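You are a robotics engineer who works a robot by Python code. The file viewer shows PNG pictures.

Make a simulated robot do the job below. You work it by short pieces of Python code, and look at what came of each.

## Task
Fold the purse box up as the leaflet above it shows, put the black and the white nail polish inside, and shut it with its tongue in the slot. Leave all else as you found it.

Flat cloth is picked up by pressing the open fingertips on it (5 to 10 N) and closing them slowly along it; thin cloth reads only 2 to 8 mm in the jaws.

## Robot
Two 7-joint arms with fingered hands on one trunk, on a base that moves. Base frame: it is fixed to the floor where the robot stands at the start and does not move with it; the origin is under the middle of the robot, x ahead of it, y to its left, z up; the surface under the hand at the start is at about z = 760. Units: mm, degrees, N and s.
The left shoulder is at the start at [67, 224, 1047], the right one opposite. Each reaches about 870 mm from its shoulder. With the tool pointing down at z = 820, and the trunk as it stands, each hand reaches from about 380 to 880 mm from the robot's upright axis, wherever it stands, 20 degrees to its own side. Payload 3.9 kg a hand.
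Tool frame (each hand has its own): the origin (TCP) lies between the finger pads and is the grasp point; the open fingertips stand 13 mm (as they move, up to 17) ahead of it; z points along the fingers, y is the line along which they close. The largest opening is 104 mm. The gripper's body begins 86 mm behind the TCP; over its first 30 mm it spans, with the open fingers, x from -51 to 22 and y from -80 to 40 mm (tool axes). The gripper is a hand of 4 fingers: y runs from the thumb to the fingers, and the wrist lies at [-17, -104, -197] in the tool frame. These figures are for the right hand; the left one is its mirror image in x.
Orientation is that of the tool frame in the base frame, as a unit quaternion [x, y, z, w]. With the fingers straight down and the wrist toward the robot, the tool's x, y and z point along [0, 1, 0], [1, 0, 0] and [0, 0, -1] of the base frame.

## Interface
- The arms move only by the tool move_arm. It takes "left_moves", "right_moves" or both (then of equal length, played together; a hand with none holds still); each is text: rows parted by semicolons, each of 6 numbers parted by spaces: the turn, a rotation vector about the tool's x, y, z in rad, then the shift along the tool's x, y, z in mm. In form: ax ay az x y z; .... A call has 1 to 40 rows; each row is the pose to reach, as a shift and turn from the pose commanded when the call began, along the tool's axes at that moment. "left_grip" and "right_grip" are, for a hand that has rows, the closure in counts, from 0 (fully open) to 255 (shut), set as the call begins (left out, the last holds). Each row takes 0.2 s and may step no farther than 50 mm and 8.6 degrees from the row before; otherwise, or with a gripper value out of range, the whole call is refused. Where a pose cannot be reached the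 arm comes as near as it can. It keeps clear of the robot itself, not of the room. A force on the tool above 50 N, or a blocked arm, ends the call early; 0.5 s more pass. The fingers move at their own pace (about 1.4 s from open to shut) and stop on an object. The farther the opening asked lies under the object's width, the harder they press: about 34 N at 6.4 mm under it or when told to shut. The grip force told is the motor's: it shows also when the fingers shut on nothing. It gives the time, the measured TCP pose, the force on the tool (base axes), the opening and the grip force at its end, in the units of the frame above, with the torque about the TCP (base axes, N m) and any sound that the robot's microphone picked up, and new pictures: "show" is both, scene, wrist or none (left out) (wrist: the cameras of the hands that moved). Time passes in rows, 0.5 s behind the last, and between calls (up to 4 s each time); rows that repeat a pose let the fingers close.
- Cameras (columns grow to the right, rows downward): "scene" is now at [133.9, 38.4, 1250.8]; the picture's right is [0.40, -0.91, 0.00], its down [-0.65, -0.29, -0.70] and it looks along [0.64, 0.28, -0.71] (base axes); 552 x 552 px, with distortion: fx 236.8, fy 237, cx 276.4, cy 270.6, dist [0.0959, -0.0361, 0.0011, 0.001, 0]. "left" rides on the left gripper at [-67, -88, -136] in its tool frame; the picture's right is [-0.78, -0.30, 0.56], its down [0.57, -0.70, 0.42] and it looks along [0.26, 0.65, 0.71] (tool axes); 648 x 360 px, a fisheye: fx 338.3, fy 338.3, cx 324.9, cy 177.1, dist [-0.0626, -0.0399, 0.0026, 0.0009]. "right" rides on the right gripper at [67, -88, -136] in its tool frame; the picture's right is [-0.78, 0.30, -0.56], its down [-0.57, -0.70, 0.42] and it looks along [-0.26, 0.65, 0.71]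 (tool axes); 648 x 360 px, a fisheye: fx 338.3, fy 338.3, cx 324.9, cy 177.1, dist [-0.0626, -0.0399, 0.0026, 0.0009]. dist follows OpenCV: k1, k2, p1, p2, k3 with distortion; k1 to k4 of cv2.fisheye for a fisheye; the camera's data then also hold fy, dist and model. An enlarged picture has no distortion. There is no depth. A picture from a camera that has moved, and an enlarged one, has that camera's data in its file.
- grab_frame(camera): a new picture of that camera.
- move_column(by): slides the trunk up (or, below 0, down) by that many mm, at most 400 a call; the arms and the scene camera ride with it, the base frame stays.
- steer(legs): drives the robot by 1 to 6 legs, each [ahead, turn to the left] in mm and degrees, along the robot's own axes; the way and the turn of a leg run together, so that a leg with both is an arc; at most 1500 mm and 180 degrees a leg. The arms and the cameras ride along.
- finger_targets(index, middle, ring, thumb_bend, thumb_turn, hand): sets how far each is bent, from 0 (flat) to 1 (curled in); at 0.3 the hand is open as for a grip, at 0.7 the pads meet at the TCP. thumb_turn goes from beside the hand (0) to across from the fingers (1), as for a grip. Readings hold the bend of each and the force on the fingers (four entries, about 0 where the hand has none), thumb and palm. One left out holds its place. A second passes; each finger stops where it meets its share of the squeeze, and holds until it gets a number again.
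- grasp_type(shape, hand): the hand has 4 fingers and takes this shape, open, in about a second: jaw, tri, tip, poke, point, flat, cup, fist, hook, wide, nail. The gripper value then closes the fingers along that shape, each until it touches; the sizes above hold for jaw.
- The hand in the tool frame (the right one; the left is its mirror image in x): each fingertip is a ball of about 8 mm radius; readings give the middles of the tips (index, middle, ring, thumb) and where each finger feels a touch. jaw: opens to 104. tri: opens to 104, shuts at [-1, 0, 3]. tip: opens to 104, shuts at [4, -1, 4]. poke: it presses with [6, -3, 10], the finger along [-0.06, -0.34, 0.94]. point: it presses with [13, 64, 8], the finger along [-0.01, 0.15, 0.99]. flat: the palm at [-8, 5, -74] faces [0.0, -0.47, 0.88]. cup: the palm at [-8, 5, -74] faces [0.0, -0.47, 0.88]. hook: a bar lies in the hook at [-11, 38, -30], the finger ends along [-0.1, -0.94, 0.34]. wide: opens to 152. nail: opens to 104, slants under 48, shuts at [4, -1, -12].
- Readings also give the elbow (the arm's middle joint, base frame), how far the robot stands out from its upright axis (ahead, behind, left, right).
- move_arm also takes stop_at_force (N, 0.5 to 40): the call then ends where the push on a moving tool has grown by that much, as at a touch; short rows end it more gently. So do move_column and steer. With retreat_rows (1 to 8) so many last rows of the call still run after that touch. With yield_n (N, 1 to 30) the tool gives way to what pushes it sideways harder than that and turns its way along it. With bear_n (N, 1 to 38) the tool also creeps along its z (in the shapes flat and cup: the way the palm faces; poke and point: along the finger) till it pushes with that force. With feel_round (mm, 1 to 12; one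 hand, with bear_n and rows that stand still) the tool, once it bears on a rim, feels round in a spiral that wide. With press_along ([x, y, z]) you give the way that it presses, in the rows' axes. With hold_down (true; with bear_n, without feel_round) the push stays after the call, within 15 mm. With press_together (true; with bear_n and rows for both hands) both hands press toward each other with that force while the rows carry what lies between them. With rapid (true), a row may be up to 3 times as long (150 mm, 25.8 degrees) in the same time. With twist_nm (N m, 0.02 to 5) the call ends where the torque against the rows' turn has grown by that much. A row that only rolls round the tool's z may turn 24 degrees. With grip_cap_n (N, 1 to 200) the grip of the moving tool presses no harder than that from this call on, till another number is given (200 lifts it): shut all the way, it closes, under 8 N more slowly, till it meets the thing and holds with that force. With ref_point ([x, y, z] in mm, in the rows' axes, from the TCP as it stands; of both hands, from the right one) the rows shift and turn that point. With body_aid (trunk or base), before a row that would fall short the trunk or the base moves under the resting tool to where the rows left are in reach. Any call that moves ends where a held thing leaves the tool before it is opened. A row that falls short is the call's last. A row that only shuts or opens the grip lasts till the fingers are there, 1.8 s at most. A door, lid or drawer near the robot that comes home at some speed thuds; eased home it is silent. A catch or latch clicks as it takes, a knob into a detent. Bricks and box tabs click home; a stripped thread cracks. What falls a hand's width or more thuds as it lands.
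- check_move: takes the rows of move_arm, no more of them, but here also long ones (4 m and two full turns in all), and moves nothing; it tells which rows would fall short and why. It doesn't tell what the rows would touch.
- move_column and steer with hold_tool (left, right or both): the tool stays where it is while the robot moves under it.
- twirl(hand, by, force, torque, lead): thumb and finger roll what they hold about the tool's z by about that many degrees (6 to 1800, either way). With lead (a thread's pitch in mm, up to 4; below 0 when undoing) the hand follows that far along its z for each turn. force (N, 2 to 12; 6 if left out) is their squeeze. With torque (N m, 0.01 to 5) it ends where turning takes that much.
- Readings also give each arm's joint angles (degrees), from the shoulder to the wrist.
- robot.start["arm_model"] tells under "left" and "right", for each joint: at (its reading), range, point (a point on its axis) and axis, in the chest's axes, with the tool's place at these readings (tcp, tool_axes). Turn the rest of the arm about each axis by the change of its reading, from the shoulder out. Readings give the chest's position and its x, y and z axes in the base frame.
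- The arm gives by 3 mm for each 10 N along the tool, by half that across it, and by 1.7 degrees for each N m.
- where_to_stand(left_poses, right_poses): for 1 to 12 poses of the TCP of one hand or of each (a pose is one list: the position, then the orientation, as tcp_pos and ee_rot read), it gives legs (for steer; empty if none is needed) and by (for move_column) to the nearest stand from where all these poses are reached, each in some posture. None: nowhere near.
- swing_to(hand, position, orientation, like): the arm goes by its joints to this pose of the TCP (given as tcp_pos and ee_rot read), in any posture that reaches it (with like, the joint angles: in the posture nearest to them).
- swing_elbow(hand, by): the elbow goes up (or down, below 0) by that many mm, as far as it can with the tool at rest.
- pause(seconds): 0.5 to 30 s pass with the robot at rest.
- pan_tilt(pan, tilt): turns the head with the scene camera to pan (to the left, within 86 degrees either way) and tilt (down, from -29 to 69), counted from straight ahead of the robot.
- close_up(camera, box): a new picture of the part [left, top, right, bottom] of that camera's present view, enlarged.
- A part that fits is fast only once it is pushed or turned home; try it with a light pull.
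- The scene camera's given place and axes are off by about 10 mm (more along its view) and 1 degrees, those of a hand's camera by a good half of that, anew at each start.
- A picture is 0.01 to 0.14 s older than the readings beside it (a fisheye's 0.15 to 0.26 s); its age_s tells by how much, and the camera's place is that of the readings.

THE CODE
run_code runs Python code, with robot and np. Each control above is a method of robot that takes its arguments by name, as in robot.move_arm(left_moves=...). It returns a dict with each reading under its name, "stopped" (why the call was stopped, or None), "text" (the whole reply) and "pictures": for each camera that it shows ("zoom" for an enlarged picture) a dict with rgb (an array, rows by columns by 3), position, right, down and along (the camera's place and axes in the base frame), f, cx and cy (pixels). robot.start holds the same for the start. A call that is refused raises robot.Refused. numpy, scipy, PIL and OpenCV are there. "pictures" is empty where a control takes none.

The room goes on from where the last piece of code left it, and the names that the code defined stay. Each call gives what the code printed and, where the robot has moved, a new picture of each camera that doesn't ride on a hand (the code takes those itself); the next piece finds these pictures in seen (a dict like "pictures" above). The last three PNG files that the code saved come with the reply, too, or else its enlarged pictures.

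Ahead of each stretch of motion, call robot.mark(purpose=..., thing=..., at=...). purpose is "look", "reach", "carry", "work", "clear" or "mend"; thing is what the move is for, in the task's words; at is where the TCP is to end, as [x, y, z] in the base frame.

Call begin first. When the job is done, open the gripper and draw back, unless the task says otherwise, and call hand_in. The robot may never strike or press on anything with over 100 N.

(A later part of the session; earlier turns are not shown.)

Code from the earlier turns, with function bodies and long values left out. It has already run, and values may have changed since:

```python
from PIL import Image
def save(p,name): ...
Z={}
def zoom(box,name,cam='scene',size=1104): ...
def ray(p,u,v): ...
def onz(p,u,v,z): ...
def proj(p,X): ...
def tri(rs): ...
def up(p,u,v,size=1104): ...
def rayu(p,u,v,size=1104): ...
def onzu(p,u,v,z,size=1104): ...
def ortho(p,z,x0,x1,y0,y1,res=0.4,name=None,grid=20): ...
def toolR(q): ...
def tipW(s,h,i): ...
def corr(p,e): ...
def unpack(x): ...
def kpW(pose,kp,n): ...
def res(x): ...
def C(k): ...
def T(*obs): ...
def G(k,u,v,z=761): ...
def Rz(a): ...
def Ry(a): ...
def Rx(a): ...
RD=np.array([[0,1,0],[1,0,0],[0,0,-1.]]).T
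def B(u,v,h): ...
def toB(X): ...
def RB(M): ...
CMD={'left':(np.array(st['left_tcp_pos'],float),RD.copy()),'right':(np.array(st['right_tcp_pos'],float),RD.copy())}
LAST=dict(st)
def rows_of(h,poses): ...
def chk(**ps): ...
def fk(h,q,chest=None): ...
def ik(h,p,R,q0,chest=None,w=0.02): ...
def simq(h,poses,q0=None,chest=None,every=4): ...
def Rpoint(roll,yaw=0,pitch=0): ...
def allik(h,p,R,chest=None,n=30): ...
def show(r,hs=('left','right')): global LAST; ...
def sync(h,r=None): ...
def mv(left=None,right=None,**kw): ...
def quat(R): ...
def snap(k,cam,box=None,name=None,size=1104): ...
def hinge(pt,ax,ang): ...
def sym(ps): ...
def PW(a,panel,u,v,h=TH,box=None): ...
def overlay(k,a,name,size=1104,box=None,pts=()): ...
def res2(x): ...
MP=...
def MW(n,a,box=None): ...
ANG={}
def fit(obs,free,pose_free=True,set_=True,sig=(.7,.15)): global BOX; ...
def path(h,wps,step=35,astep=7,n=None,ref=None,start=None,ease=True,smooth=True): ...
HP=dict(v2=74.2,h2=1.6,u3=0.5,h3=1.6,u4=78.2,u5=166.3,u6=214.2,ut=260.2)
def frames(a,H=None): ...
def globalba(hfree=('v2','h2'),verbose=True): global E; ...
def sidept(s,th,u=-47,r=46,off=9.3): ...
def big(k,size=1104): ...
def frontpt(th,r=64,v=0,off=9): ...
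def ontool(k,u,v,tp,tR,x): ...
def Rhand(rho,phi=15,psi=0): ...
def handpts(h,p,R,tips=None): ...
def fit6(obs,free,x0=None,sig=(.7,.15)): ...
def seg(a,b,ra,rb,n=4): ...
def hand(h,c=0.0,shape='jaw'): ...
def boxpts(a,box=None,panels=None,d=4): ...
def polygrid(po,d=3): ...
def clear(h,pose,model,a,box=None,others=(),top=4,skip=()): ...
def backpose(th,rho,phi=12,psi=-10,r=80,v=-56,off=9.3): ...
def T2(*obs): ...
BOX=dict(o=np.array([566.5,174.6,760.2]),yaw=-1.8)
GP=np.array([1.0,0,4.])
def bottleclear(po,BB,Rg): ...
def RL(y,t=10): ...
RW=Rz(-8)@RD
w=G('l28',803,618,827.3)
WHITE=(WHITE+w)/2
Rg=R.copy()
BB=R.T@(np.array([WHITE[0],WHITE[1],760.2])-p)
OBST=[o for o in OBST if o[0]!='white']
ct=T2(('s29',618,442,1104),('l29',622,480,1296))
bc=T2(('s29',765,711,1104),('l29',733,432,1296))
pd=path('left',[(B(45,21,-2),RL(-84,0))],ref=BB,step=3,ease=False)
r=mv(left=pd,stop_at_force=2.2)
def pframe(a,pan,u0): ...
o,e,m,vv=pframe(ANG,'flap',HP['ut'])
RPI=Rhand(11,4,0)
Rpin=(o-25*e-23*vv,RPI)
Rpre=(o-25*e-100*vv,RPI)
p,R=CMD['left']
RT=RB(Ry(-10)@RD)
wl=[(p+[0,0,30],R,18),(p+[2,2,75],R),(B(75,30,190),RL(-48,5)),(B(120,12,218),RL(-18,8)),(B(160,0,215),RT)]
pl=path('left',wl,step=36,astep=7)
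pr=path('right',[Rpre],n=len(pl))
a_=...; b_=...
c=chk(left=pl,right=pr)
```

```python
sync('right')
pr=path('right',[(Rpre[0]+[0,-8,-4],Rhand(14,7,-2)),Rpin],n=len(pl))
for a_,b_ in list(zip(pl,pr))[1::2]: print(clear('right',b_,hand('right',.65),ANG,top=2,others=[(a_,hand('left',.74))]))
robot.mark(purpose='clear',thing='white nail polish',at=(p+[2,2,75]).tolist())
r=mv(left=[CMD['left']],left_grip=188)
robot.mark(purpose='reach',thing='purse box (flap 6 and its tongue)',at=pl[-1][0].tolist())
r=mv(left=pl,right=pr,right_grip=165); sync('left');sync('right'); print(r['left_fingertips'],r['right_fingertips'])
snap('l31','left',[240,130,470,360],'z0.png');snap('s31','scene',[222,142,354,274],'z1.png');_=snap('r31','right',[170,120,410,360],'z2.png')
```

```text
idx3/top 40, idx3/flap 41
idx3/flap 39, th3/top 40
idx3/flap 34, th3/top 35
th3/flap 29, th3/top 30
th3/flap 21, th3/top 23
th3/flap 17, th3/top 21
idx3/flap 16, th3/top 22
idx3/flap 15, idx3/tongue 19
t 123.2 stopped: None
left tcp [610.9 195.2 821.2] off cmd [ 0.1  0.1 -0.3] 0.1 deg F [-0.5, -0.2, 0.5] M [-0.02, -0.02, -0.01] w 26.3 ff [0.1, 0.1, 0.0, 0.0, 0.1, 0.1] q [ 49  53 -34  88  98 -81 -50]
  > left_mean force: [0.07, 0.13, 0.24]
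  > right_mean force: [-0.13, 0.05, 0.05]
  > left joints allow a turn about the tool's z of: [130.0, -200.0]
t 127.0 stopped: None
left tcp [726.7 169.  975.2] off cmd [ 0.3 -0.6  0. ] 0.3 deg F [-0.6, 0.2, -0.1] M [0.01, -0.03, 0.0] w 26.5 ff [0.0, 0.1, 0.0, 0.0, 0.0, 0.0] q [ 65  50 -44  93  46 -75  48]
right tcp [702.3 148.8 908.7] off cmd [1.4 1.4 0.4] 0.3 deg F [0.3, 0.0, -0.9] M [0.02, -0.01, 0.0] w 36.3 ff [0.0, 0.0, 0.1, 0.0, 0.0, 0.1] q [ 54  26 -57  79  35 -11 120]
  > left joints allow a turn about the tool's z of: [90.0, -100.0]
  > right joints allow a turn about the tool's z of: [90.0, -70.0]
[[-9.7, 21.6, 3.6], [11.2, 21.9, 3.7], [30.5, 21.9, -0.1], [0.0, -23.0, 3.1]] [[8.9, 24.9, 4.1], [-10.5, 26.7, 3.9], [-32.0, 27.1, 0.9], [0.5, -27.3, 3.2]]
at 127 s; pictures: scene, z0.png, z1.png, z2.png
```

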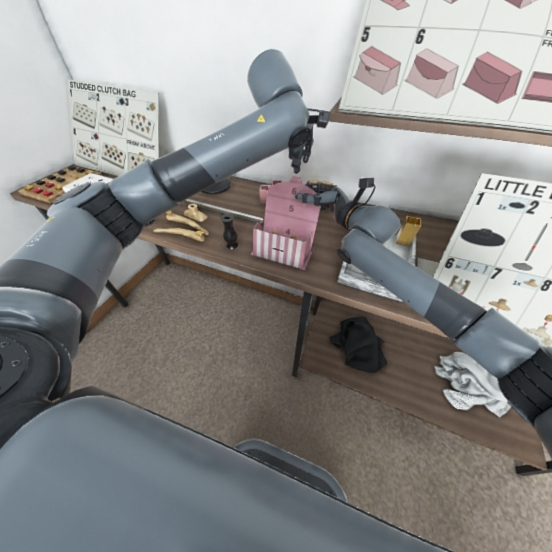

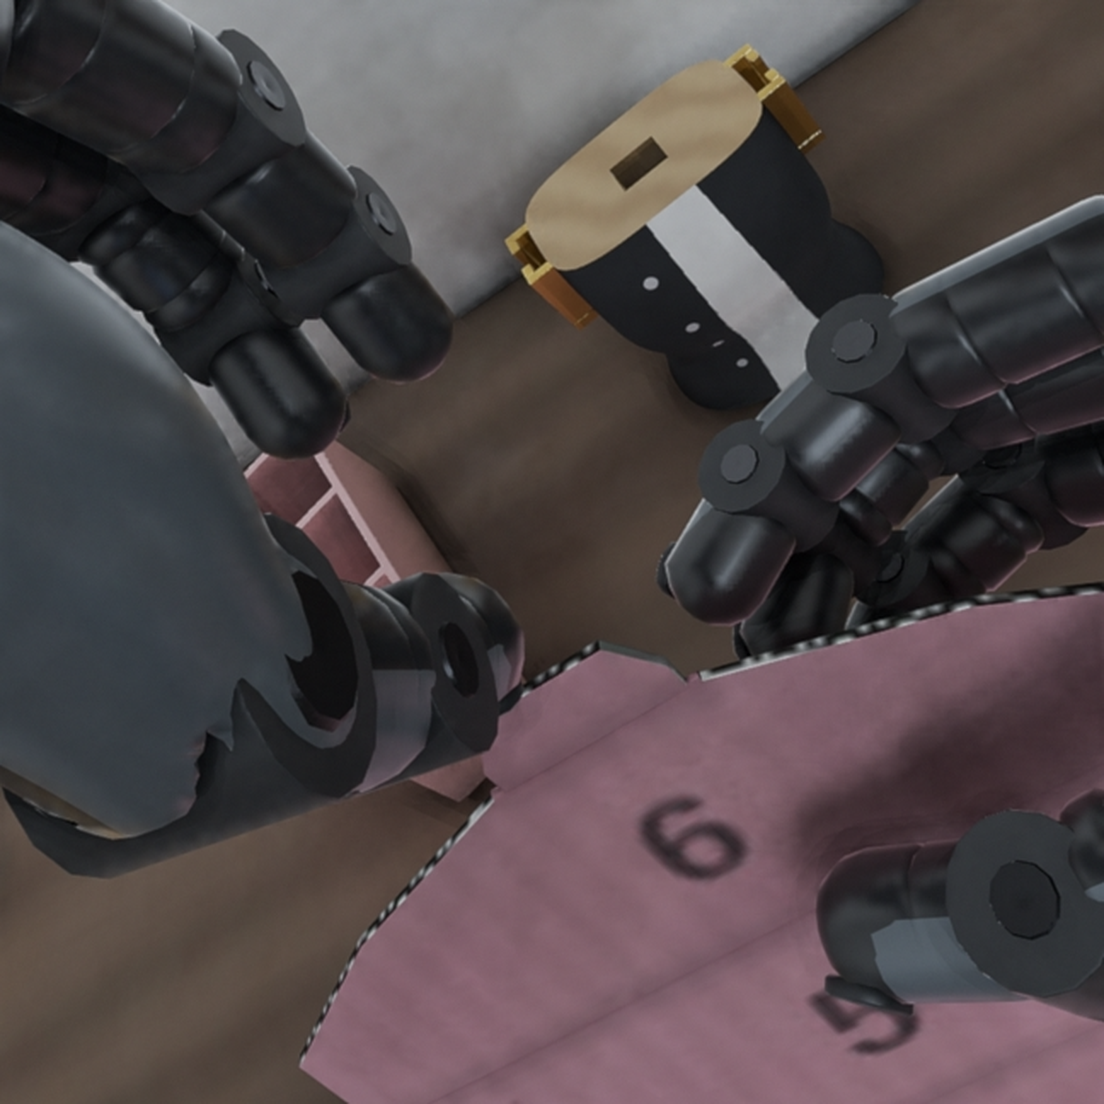

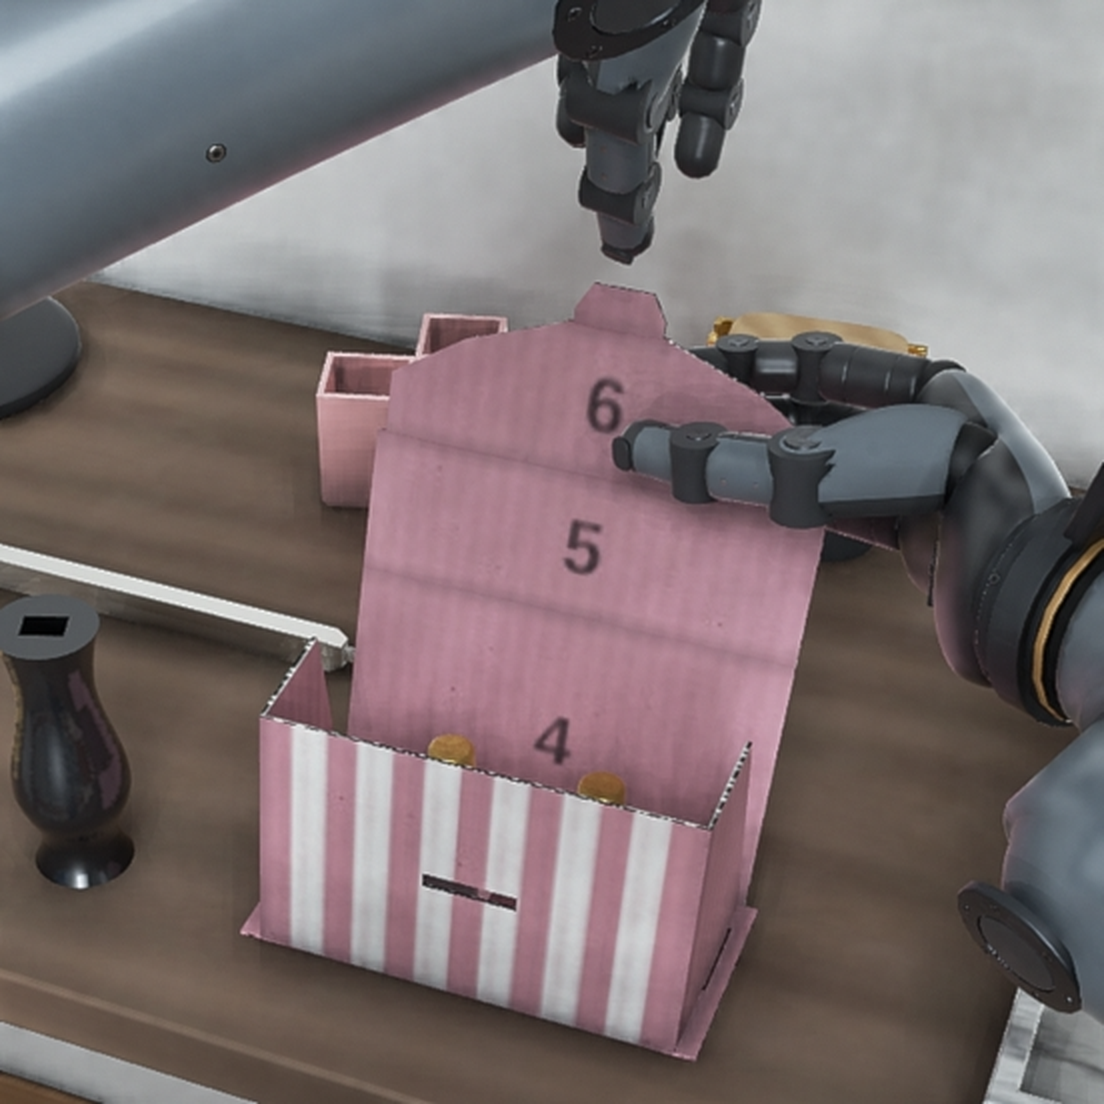

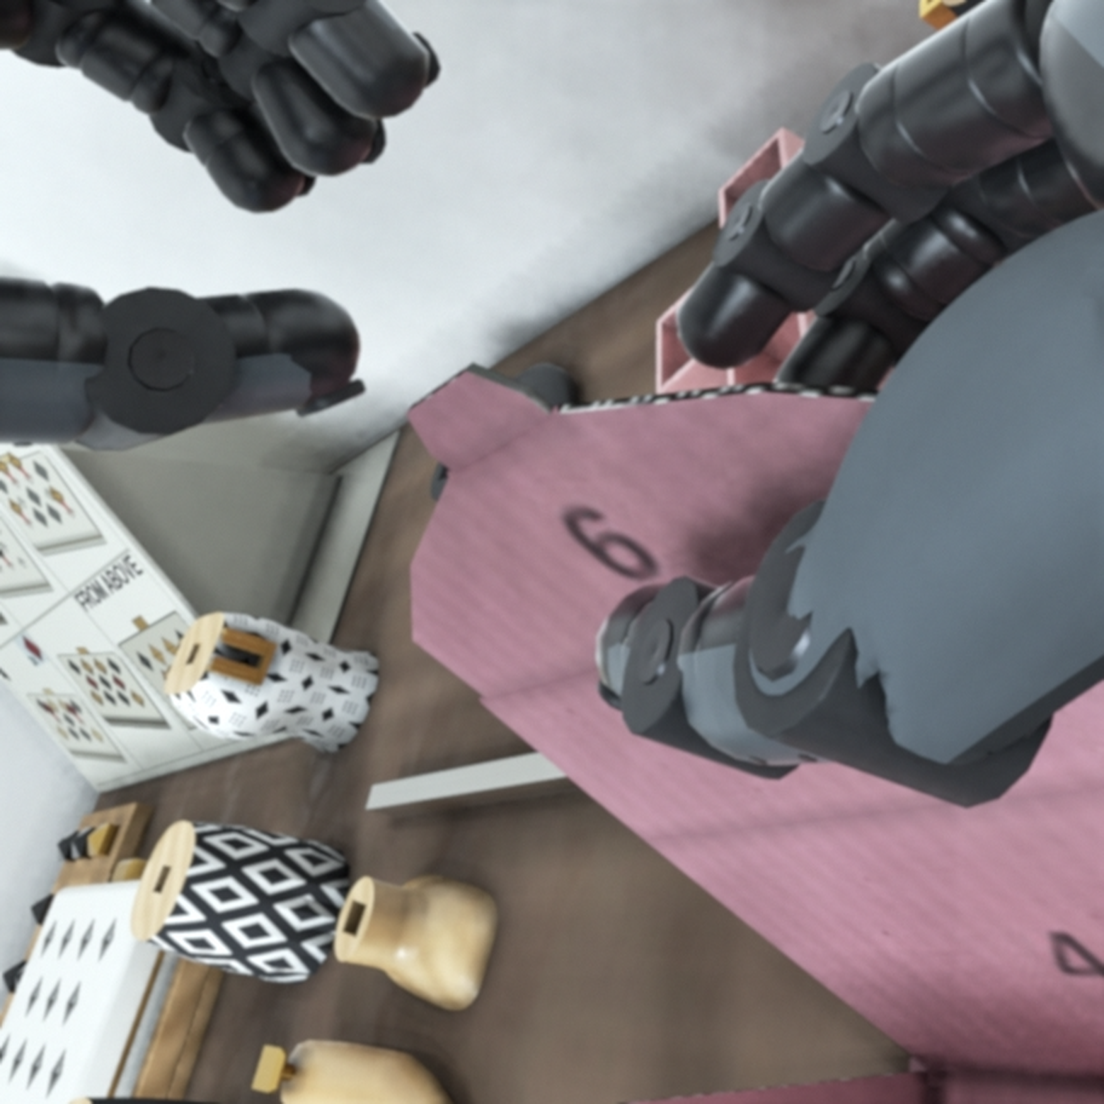

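```python
import inspect
snap('s32','scene',[190,120,400,330],'a.png')
snap('l32','left',None,'b.png',1296)
snap('r32','right',None,'c.png',1296)
print(MP)
for h in ('left','right'):
    print(h,toB(CMD[h][0]), (Rz(-BOX['yaw'])@CMD[h][1]).round(2), [toB(tipW(LAST,h,i)).round(1) for i in range(4)])
for pan,u in (('top',HP['u5']),('flap',HP['u6']),('tongue',HP['ut'])):
    try:
        o,e,m,v=pframe(ANG,pan,u); print(pan,toB(o).round(1),e.round(2),m.round(2))
    except Exception as ex: print(ex)
print(list(frames(ANG)))
```

```text
{'FF': ('floor', np.float64(1.3551337160483345), np.float64(83.21336428203696)), 'FB': ('floor', np.float64(78.29718920330596), np.float64(83.13998876305584)), 'sfo': ('floor', np.float64(32.81445015256081), np.float64(77.01428611534608)), 'sfi': ('floor', np.float64(32.66369082787723), np.float64(73.28433385334795)), 'sbo': ('floor', np.float64(65.41276255655664), np.float64(76.97384410760587)), 'sbi': ('floor', np.float64(65.38249305632188), np.float64(73.37997722972767)), 'H2f': ('front', np.float64(-86.15375070789626), np.float64(74.31617987850197)), 'H2b': ('front', np.float64(-4.824948207549034e-05), np.float64(75.57054315624812)), 'tsb': ('front', np.float64(-38.11131609018547), np.float64(16.455754028543094)), 'tsf': ('front', np.float64(-43.01969989230306), np.float64(16.5250693024265)), 'SF': ('side', np.float64(-93.87591116196019), np.float64(118.29066370370792)), 'SB': ('side', np.float64(-12.339206364416098), np.float64(148.0811947883169)), 'tabo': ('side', np.float64(-7.610410537836639), np.float64(134.80126892486223)), 'tabi': ('side', np.float64(-2.916991080228355), np.float64(109.07161120531126)), 'B4': ('back', np.float64(78.6524103813409), np.float64(78.36219021839527)), 'C5': ('back', np.float64(167.32629906994882), np.float64(77.76070445018556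)), 'T5': ('top', np.float64(215.3796661454901), np.float64(77.9514693528922)), 'F6b': ('flap', np.float64(215.64049804981772), np.float64(75.14722567068989)), 'F6c': ('flap', np.float64(235.18312973158208), np.float64(75.1794947114516)), 'F6m': ('flap', np.float64(250.6144994828279), np.float64(50.034262244157034)), 'TGb': ('flap', np.float64(261.7578118586069), np.float64(15.23179087425428)), 'TGt': ('tongue', np.float64(274.3868720233857), np.float64(9.835849551896885))}
left [160.3  -0.6 215. ] [[-0.   1.   0.2]
 [ 1.   0.  -0. ]
 [-0.   0.2 -1. ]] [array([182.2, -10.2, 215.2]), array([182.5,  10.7, 215.1]), array([181.7,  30. , 218.8]), array([138.2,  -0.7, 208. ])]
right [136.5 -21.5 148.5] [[ 0.2  1.  -0. ]
 [ 0.1 -0.   1. ]
 [ 1.  -0.2 -0.1]] [array([162.7, -17.1, 152.1]), array([160.7, -18.7, 132.8]), array([156.9, -23.1, 111.9]), array([109.9, -18. , 154.1])]
top [110.3   0.   83.3] [ 0.4 -0.   0.9] [-0.9  0.   0.4]
flap [127.6  -0.  128.3] [ 0.4 -0.   0.9] [-0.9  0.   0.4]
tongue [144.1   0.  171.5] [ 0.4 -0.   0.9] [-0.9  0.   0.4]
['floor', 'front', 'sideL', 'sideR', 'back', 'top', 'flap', 'tongue']
at 127 s; pictures: a.png, b.png, c.png
```

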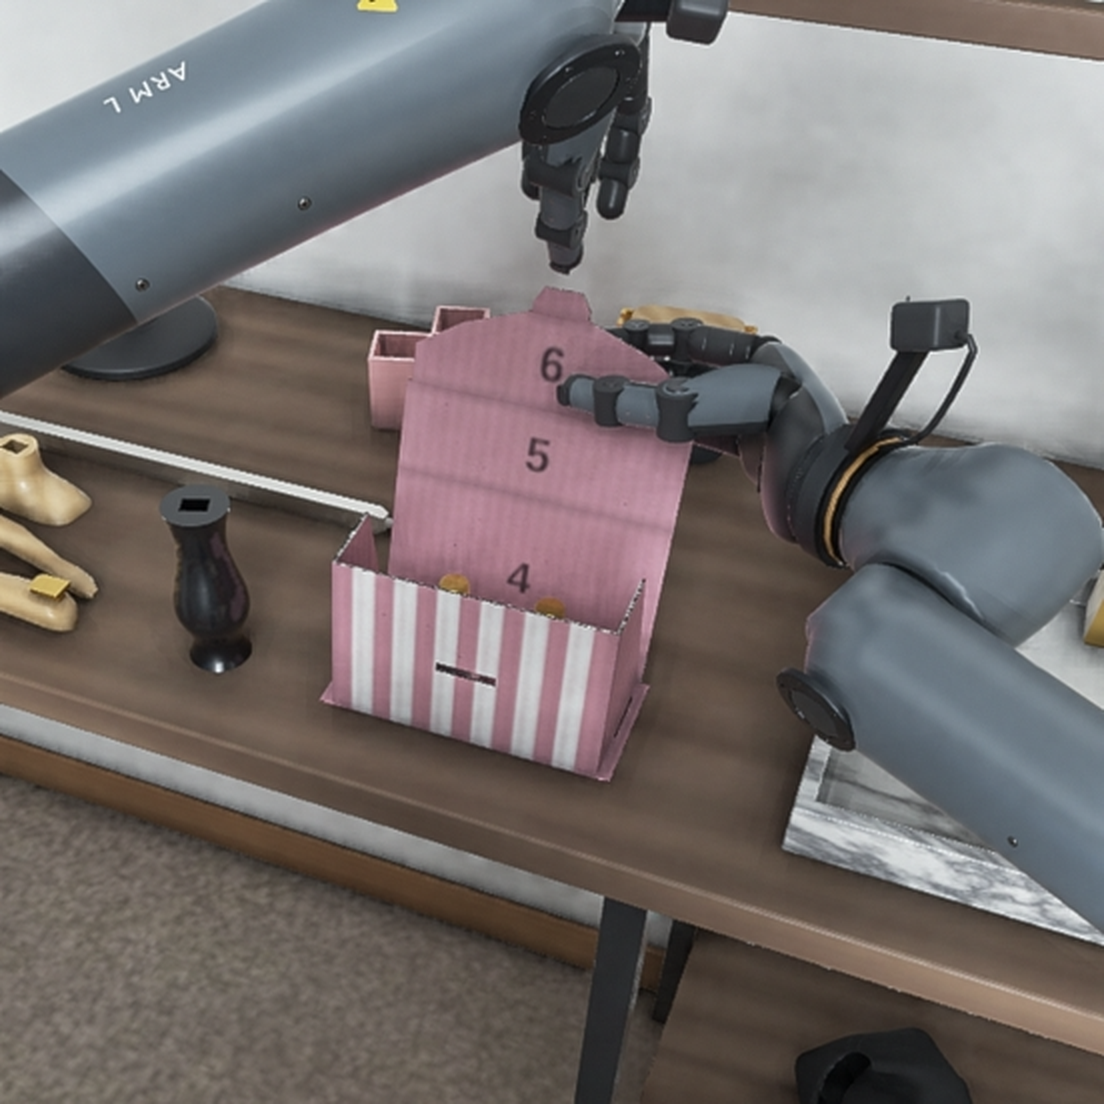

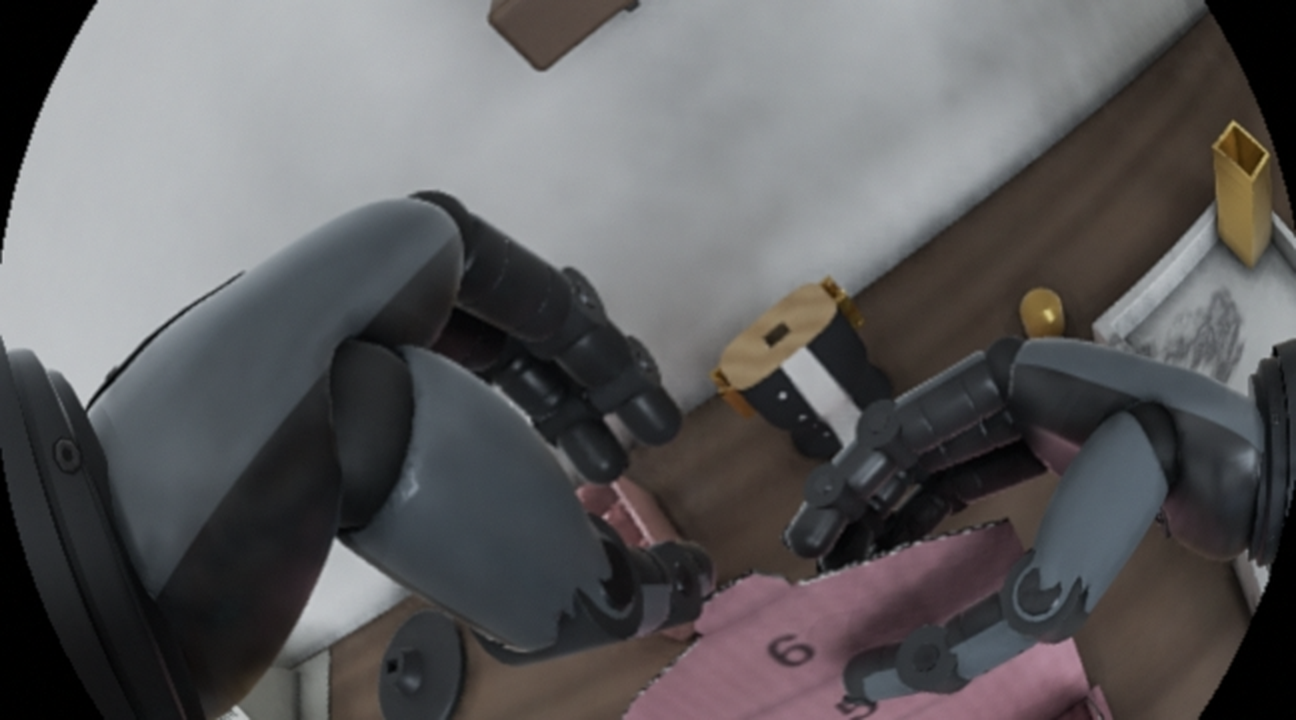

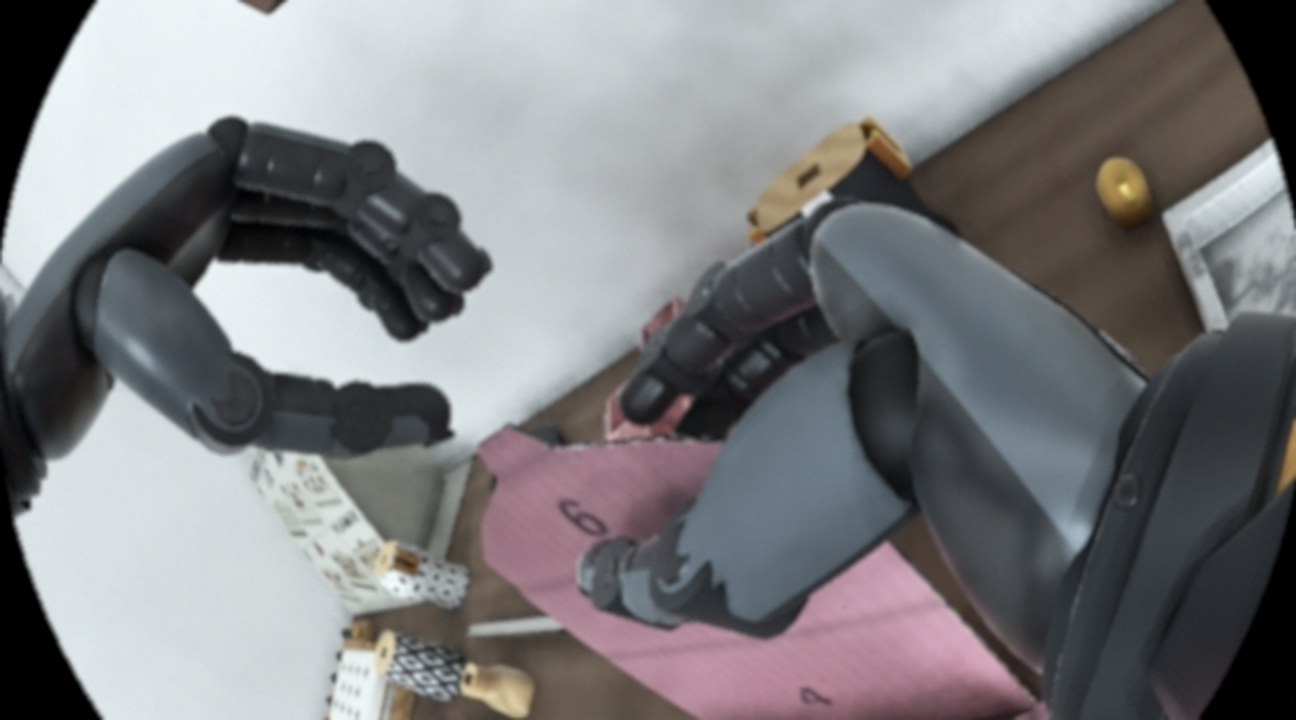

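```python
robot.mark(purpose='reach',thing='flap of the purse box',at=[float(x) for x in CMD['right'][0]])
pl=path('left',[(B(172,0,205),CMD['left'][1])],n=5)
r=mv(left=pl,right=[CMD['right']]*5,left_grip=255,right_grip=255,grip_cap_n=13)
for h in ('left','right'):
    print(h,[toB(tipW(LAST,h,i)).round(1) for i in range(4)], LAST[h+'_fingertips'])
snap('l33','left',[240,130,470,360],'b.png'); snap('r33','right',[170,120,410,360],'c.png'); snap('s33','scene',[222,142,354,274],'a.png');
```

```text
t 128.4 stopped: None
left tcp [738.  170.2 963.5] off cmd [-0.4  1.  -1.7] 0.1 deg F [1.1, 0.3, 1.0] M [0.0, -0.01, 0.03] w 0.1 ff [0.0, 0.0, 0.0, 0.0, 0.1, 0.0] q [ 65  49 -45  90  45 -73  47]
right tcp [702.2 148.8 908.8] off cmd [-0.1  0.   0.1] 0.0 deg F [-0.2, -0.8, -0.3] M [0.02, 0.0, -0.04] w 0.6 ff [1.0, 0.0, 0.1, 0.0, 1.0, 0.0] q [ 54  26 -57  79  35 -11 120]
  > right_touch: [[8.8, -0.9, 3.8], -, -, [-0.9, -3.9, 2.9]]
  > left joints allow a turn about the tool's z of: [90.0, -100.0]
  > right joints allow a turn about the tool's z of: [90.0, -70.0]
left [array([176.5,  -6.4, 200. ]), array([176.3,  12.2, 199.9]), array([176.2,  30.8, 203.8]), array([163.6,   0.7, 198.7])] [[-7.4, 4.3, 4.1], [11.2, 4.1, 4.2], [29.8, 4.8, 0.3], [-0.3, -8.6, 3.2]]
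right [array([143.1, -17.6, 154. ]), array([141.8, -17.9, 135.9]), array([136.4, -22.8, 118.1]), array([124.8, -17.8, 150.5])] [[6.8, 5.4, 3.5], [-11.1, 7.7, 4.5], [-29.9, 5.9, 0.8], [-0.2, -11.8, 3.6]]
at 129 s; pictures: scene, b.png, c.png, a.png
```

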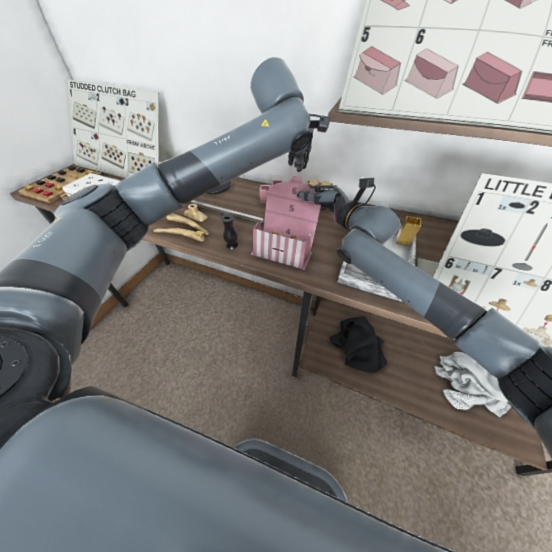

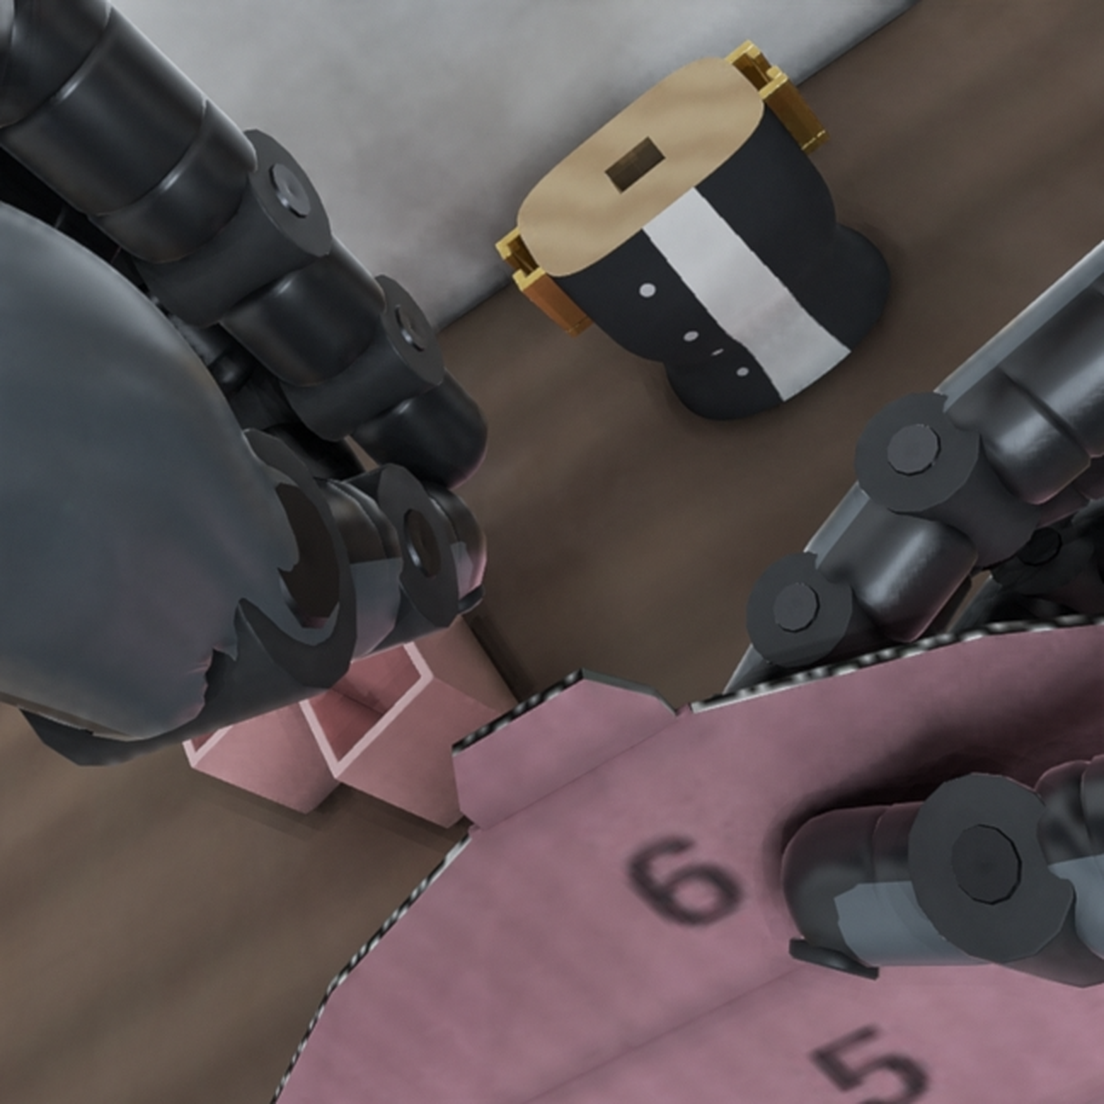

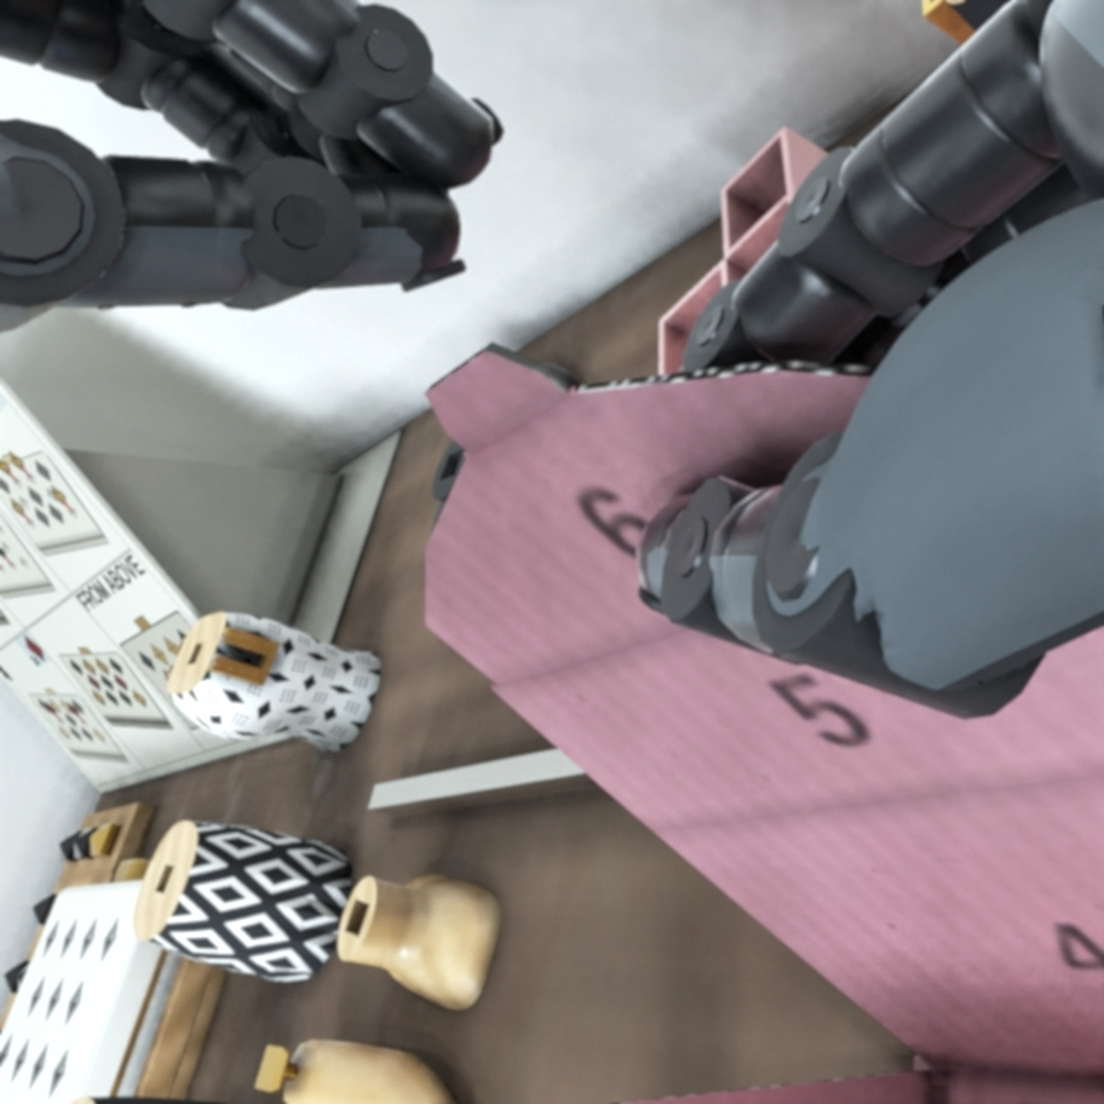

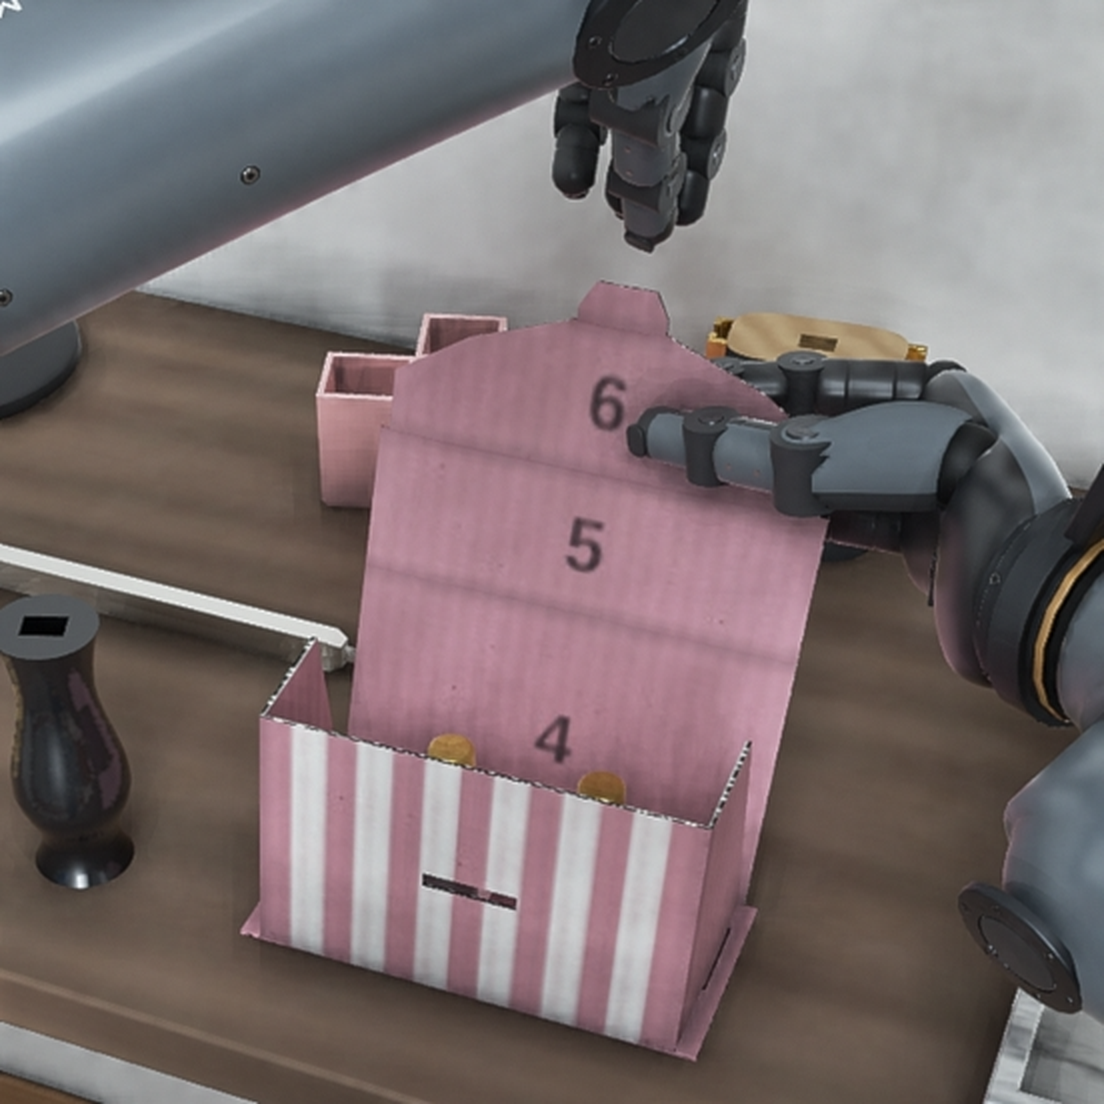

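```python
o33={'l33':{'TGt_R':(586,678),'TGt_L':(453,755),'TGb_R':(679,716),'TGb_L':(473,829)},
     'r33':{'TGt_L':(427,394),'TGt_R':(487,349),'TGb_R':(571,393),'TGb_L':(464,452),'F6m_L':(426,542),'F6c_L':(426,623),'T5_L':(492,688),'C5_L':(664,829)},
     's33':{'TGt_L':(599,283),'TGt_R':(658,292),'TGb_L':(576,319),'TGb_R':(668,336),'F6c_L':(395,373),'T5_L':(382,426),'C5_L':(368,566),'C5_R':(797,663),'FF_L':(241,932),'FF_R':(697,1058),'FB_R':(757,910),'H2f_L':(262,715),'H2f_R':(709,828)}}
for n in ('TGt_L','TGt_R','TGb_L','TGb_R','F6c_L','T5_L','C5_L'):
    ob=[(k,)+o33[k][n] for k in o33 if n in o33[k]]
    x=T(*ob); print(n, toB(x[0] if isinstance(x,tuple) else x).round(1), x[1:] if isinstance(x,tuple) else '')
for n in ('TGt_L','TGt_R','TGb_L','TGb_R'):
    ob=[(k,)+o33[k][n] for k in ('l33','r33')]
    x=T(*ob); print('LR',n, toB(x[0] if isinstance(x,tuple) else x).round(1), x[1:] if isinstance(x,tuple) else '')
s,a,Wf=fit6(o33,['a4','a5','a6','at'])
for n in ('TGt_L','TGt_R','TGb_L','TGb_R','T5_L','C5_L'): print(n,toB(Wf(n)).round(1))
g=robot.grab_frame(camera='right'); print([k for k in g if 'right' in k]); print(g['text'][:800])
```

```text
TGt_L [146.9  11.3 184. ] ([1.4, 1.1, 1.2],)
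TGt_R [147.1  -8.7 184.1] ([1.6, 1.3, 1.5],)
TGb_L [143.1  17.1 172.9] ([1.3, 1.0, 1.0],)
TGb_R [143.5 -13.9 172. ] ([1.6, 1.4, 1.7],)
F6c_L [134.6  76.8 146.9] ([0.3, 0.3],)
T5_L [127.7  78.9 129.3] ([1.3, 1.3],)
C5_L [111.3  78.3  83.3] ([1.9, 1.9],)
LR TGt_L [147.6  12.9 182.3] ([0.8, 0.8],)
LR TGt_R [147.5  -7.8 182.5] ([1.1, 1.1],)
LR TGb_L [143.7  18.8 171.3] ([0.8, 0.8],)
LR TGb_R [144.2 -12.6 169.8] ([1.0, 1.0],)
pos [565.  175.4 762.1] yaw,pitch,roll [-1.6  0.8  0.3] {'a4': 68.4, 'a5': 2.5, 'a6': -0.3, 'at': 3.4} cost 30.0/72
TGt_L [146.2  10.2 184.6]
TGt_R [146.3  -9.4 184.6]
TGb_L [142.6  15.7 172.6]
TGb_R [142.7 -14.8 172.5]
T5_L [126.3  78.5 129.4]
C5_L [109.9  78.5  84.2]
[]
taken
at 129 s; pictures: none, as the robot has not moved
```

```python
from PIL import ImageDraw
def draw(k,pts,name,size=1104,crop=None):
    p=C(k); im=Image.fromarray(Z[k]['rgb']).resize((size,int(round(size*Z[k]['rgb'].shape[0]/Z[k]['rgb'].shape[1]))),Image.LANCZOS); d=ImageDraw.Draw(im)
    sc=size/Z[k]['rgb'].shape[1]
    for X,rad in pts:
        q=(proj(p,[np.array(X)])[0]+.5)*sc-.5
        r_=max(2,rad*p['f']*sc/np.dot(np.array(X)-p['position'],p['along']))
        d.ellipse([q[0]-r_,q[1]-r_,q[0]+r_,q[1]+r_],outline=(0,255,0))
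    if crop: im=im.crop(crop); im=im.resize((1104,int(1104*im.size[1]/im.size[0])),Image.LANCZOS)
    im.save(name)
pts=[(tipW(LAST,'left',3),8),(tipW(LAST,'left',0),8),(tipW(LAST,'right',3),8)]+[(Wf(n),0) for n in ('TGt_L','TGt_R','TGb_L','TGb_R')]
draw('r33',pts,'a.png',crop=(300,50,780,650)); draw('l33',pts,'b.png',crop=(350,400,950,1000)); draw('s33',pts,'c.png',crop=(480,120,780,480))
```

```text
at 129 s; pictures: a.png, b.png, c.png
```

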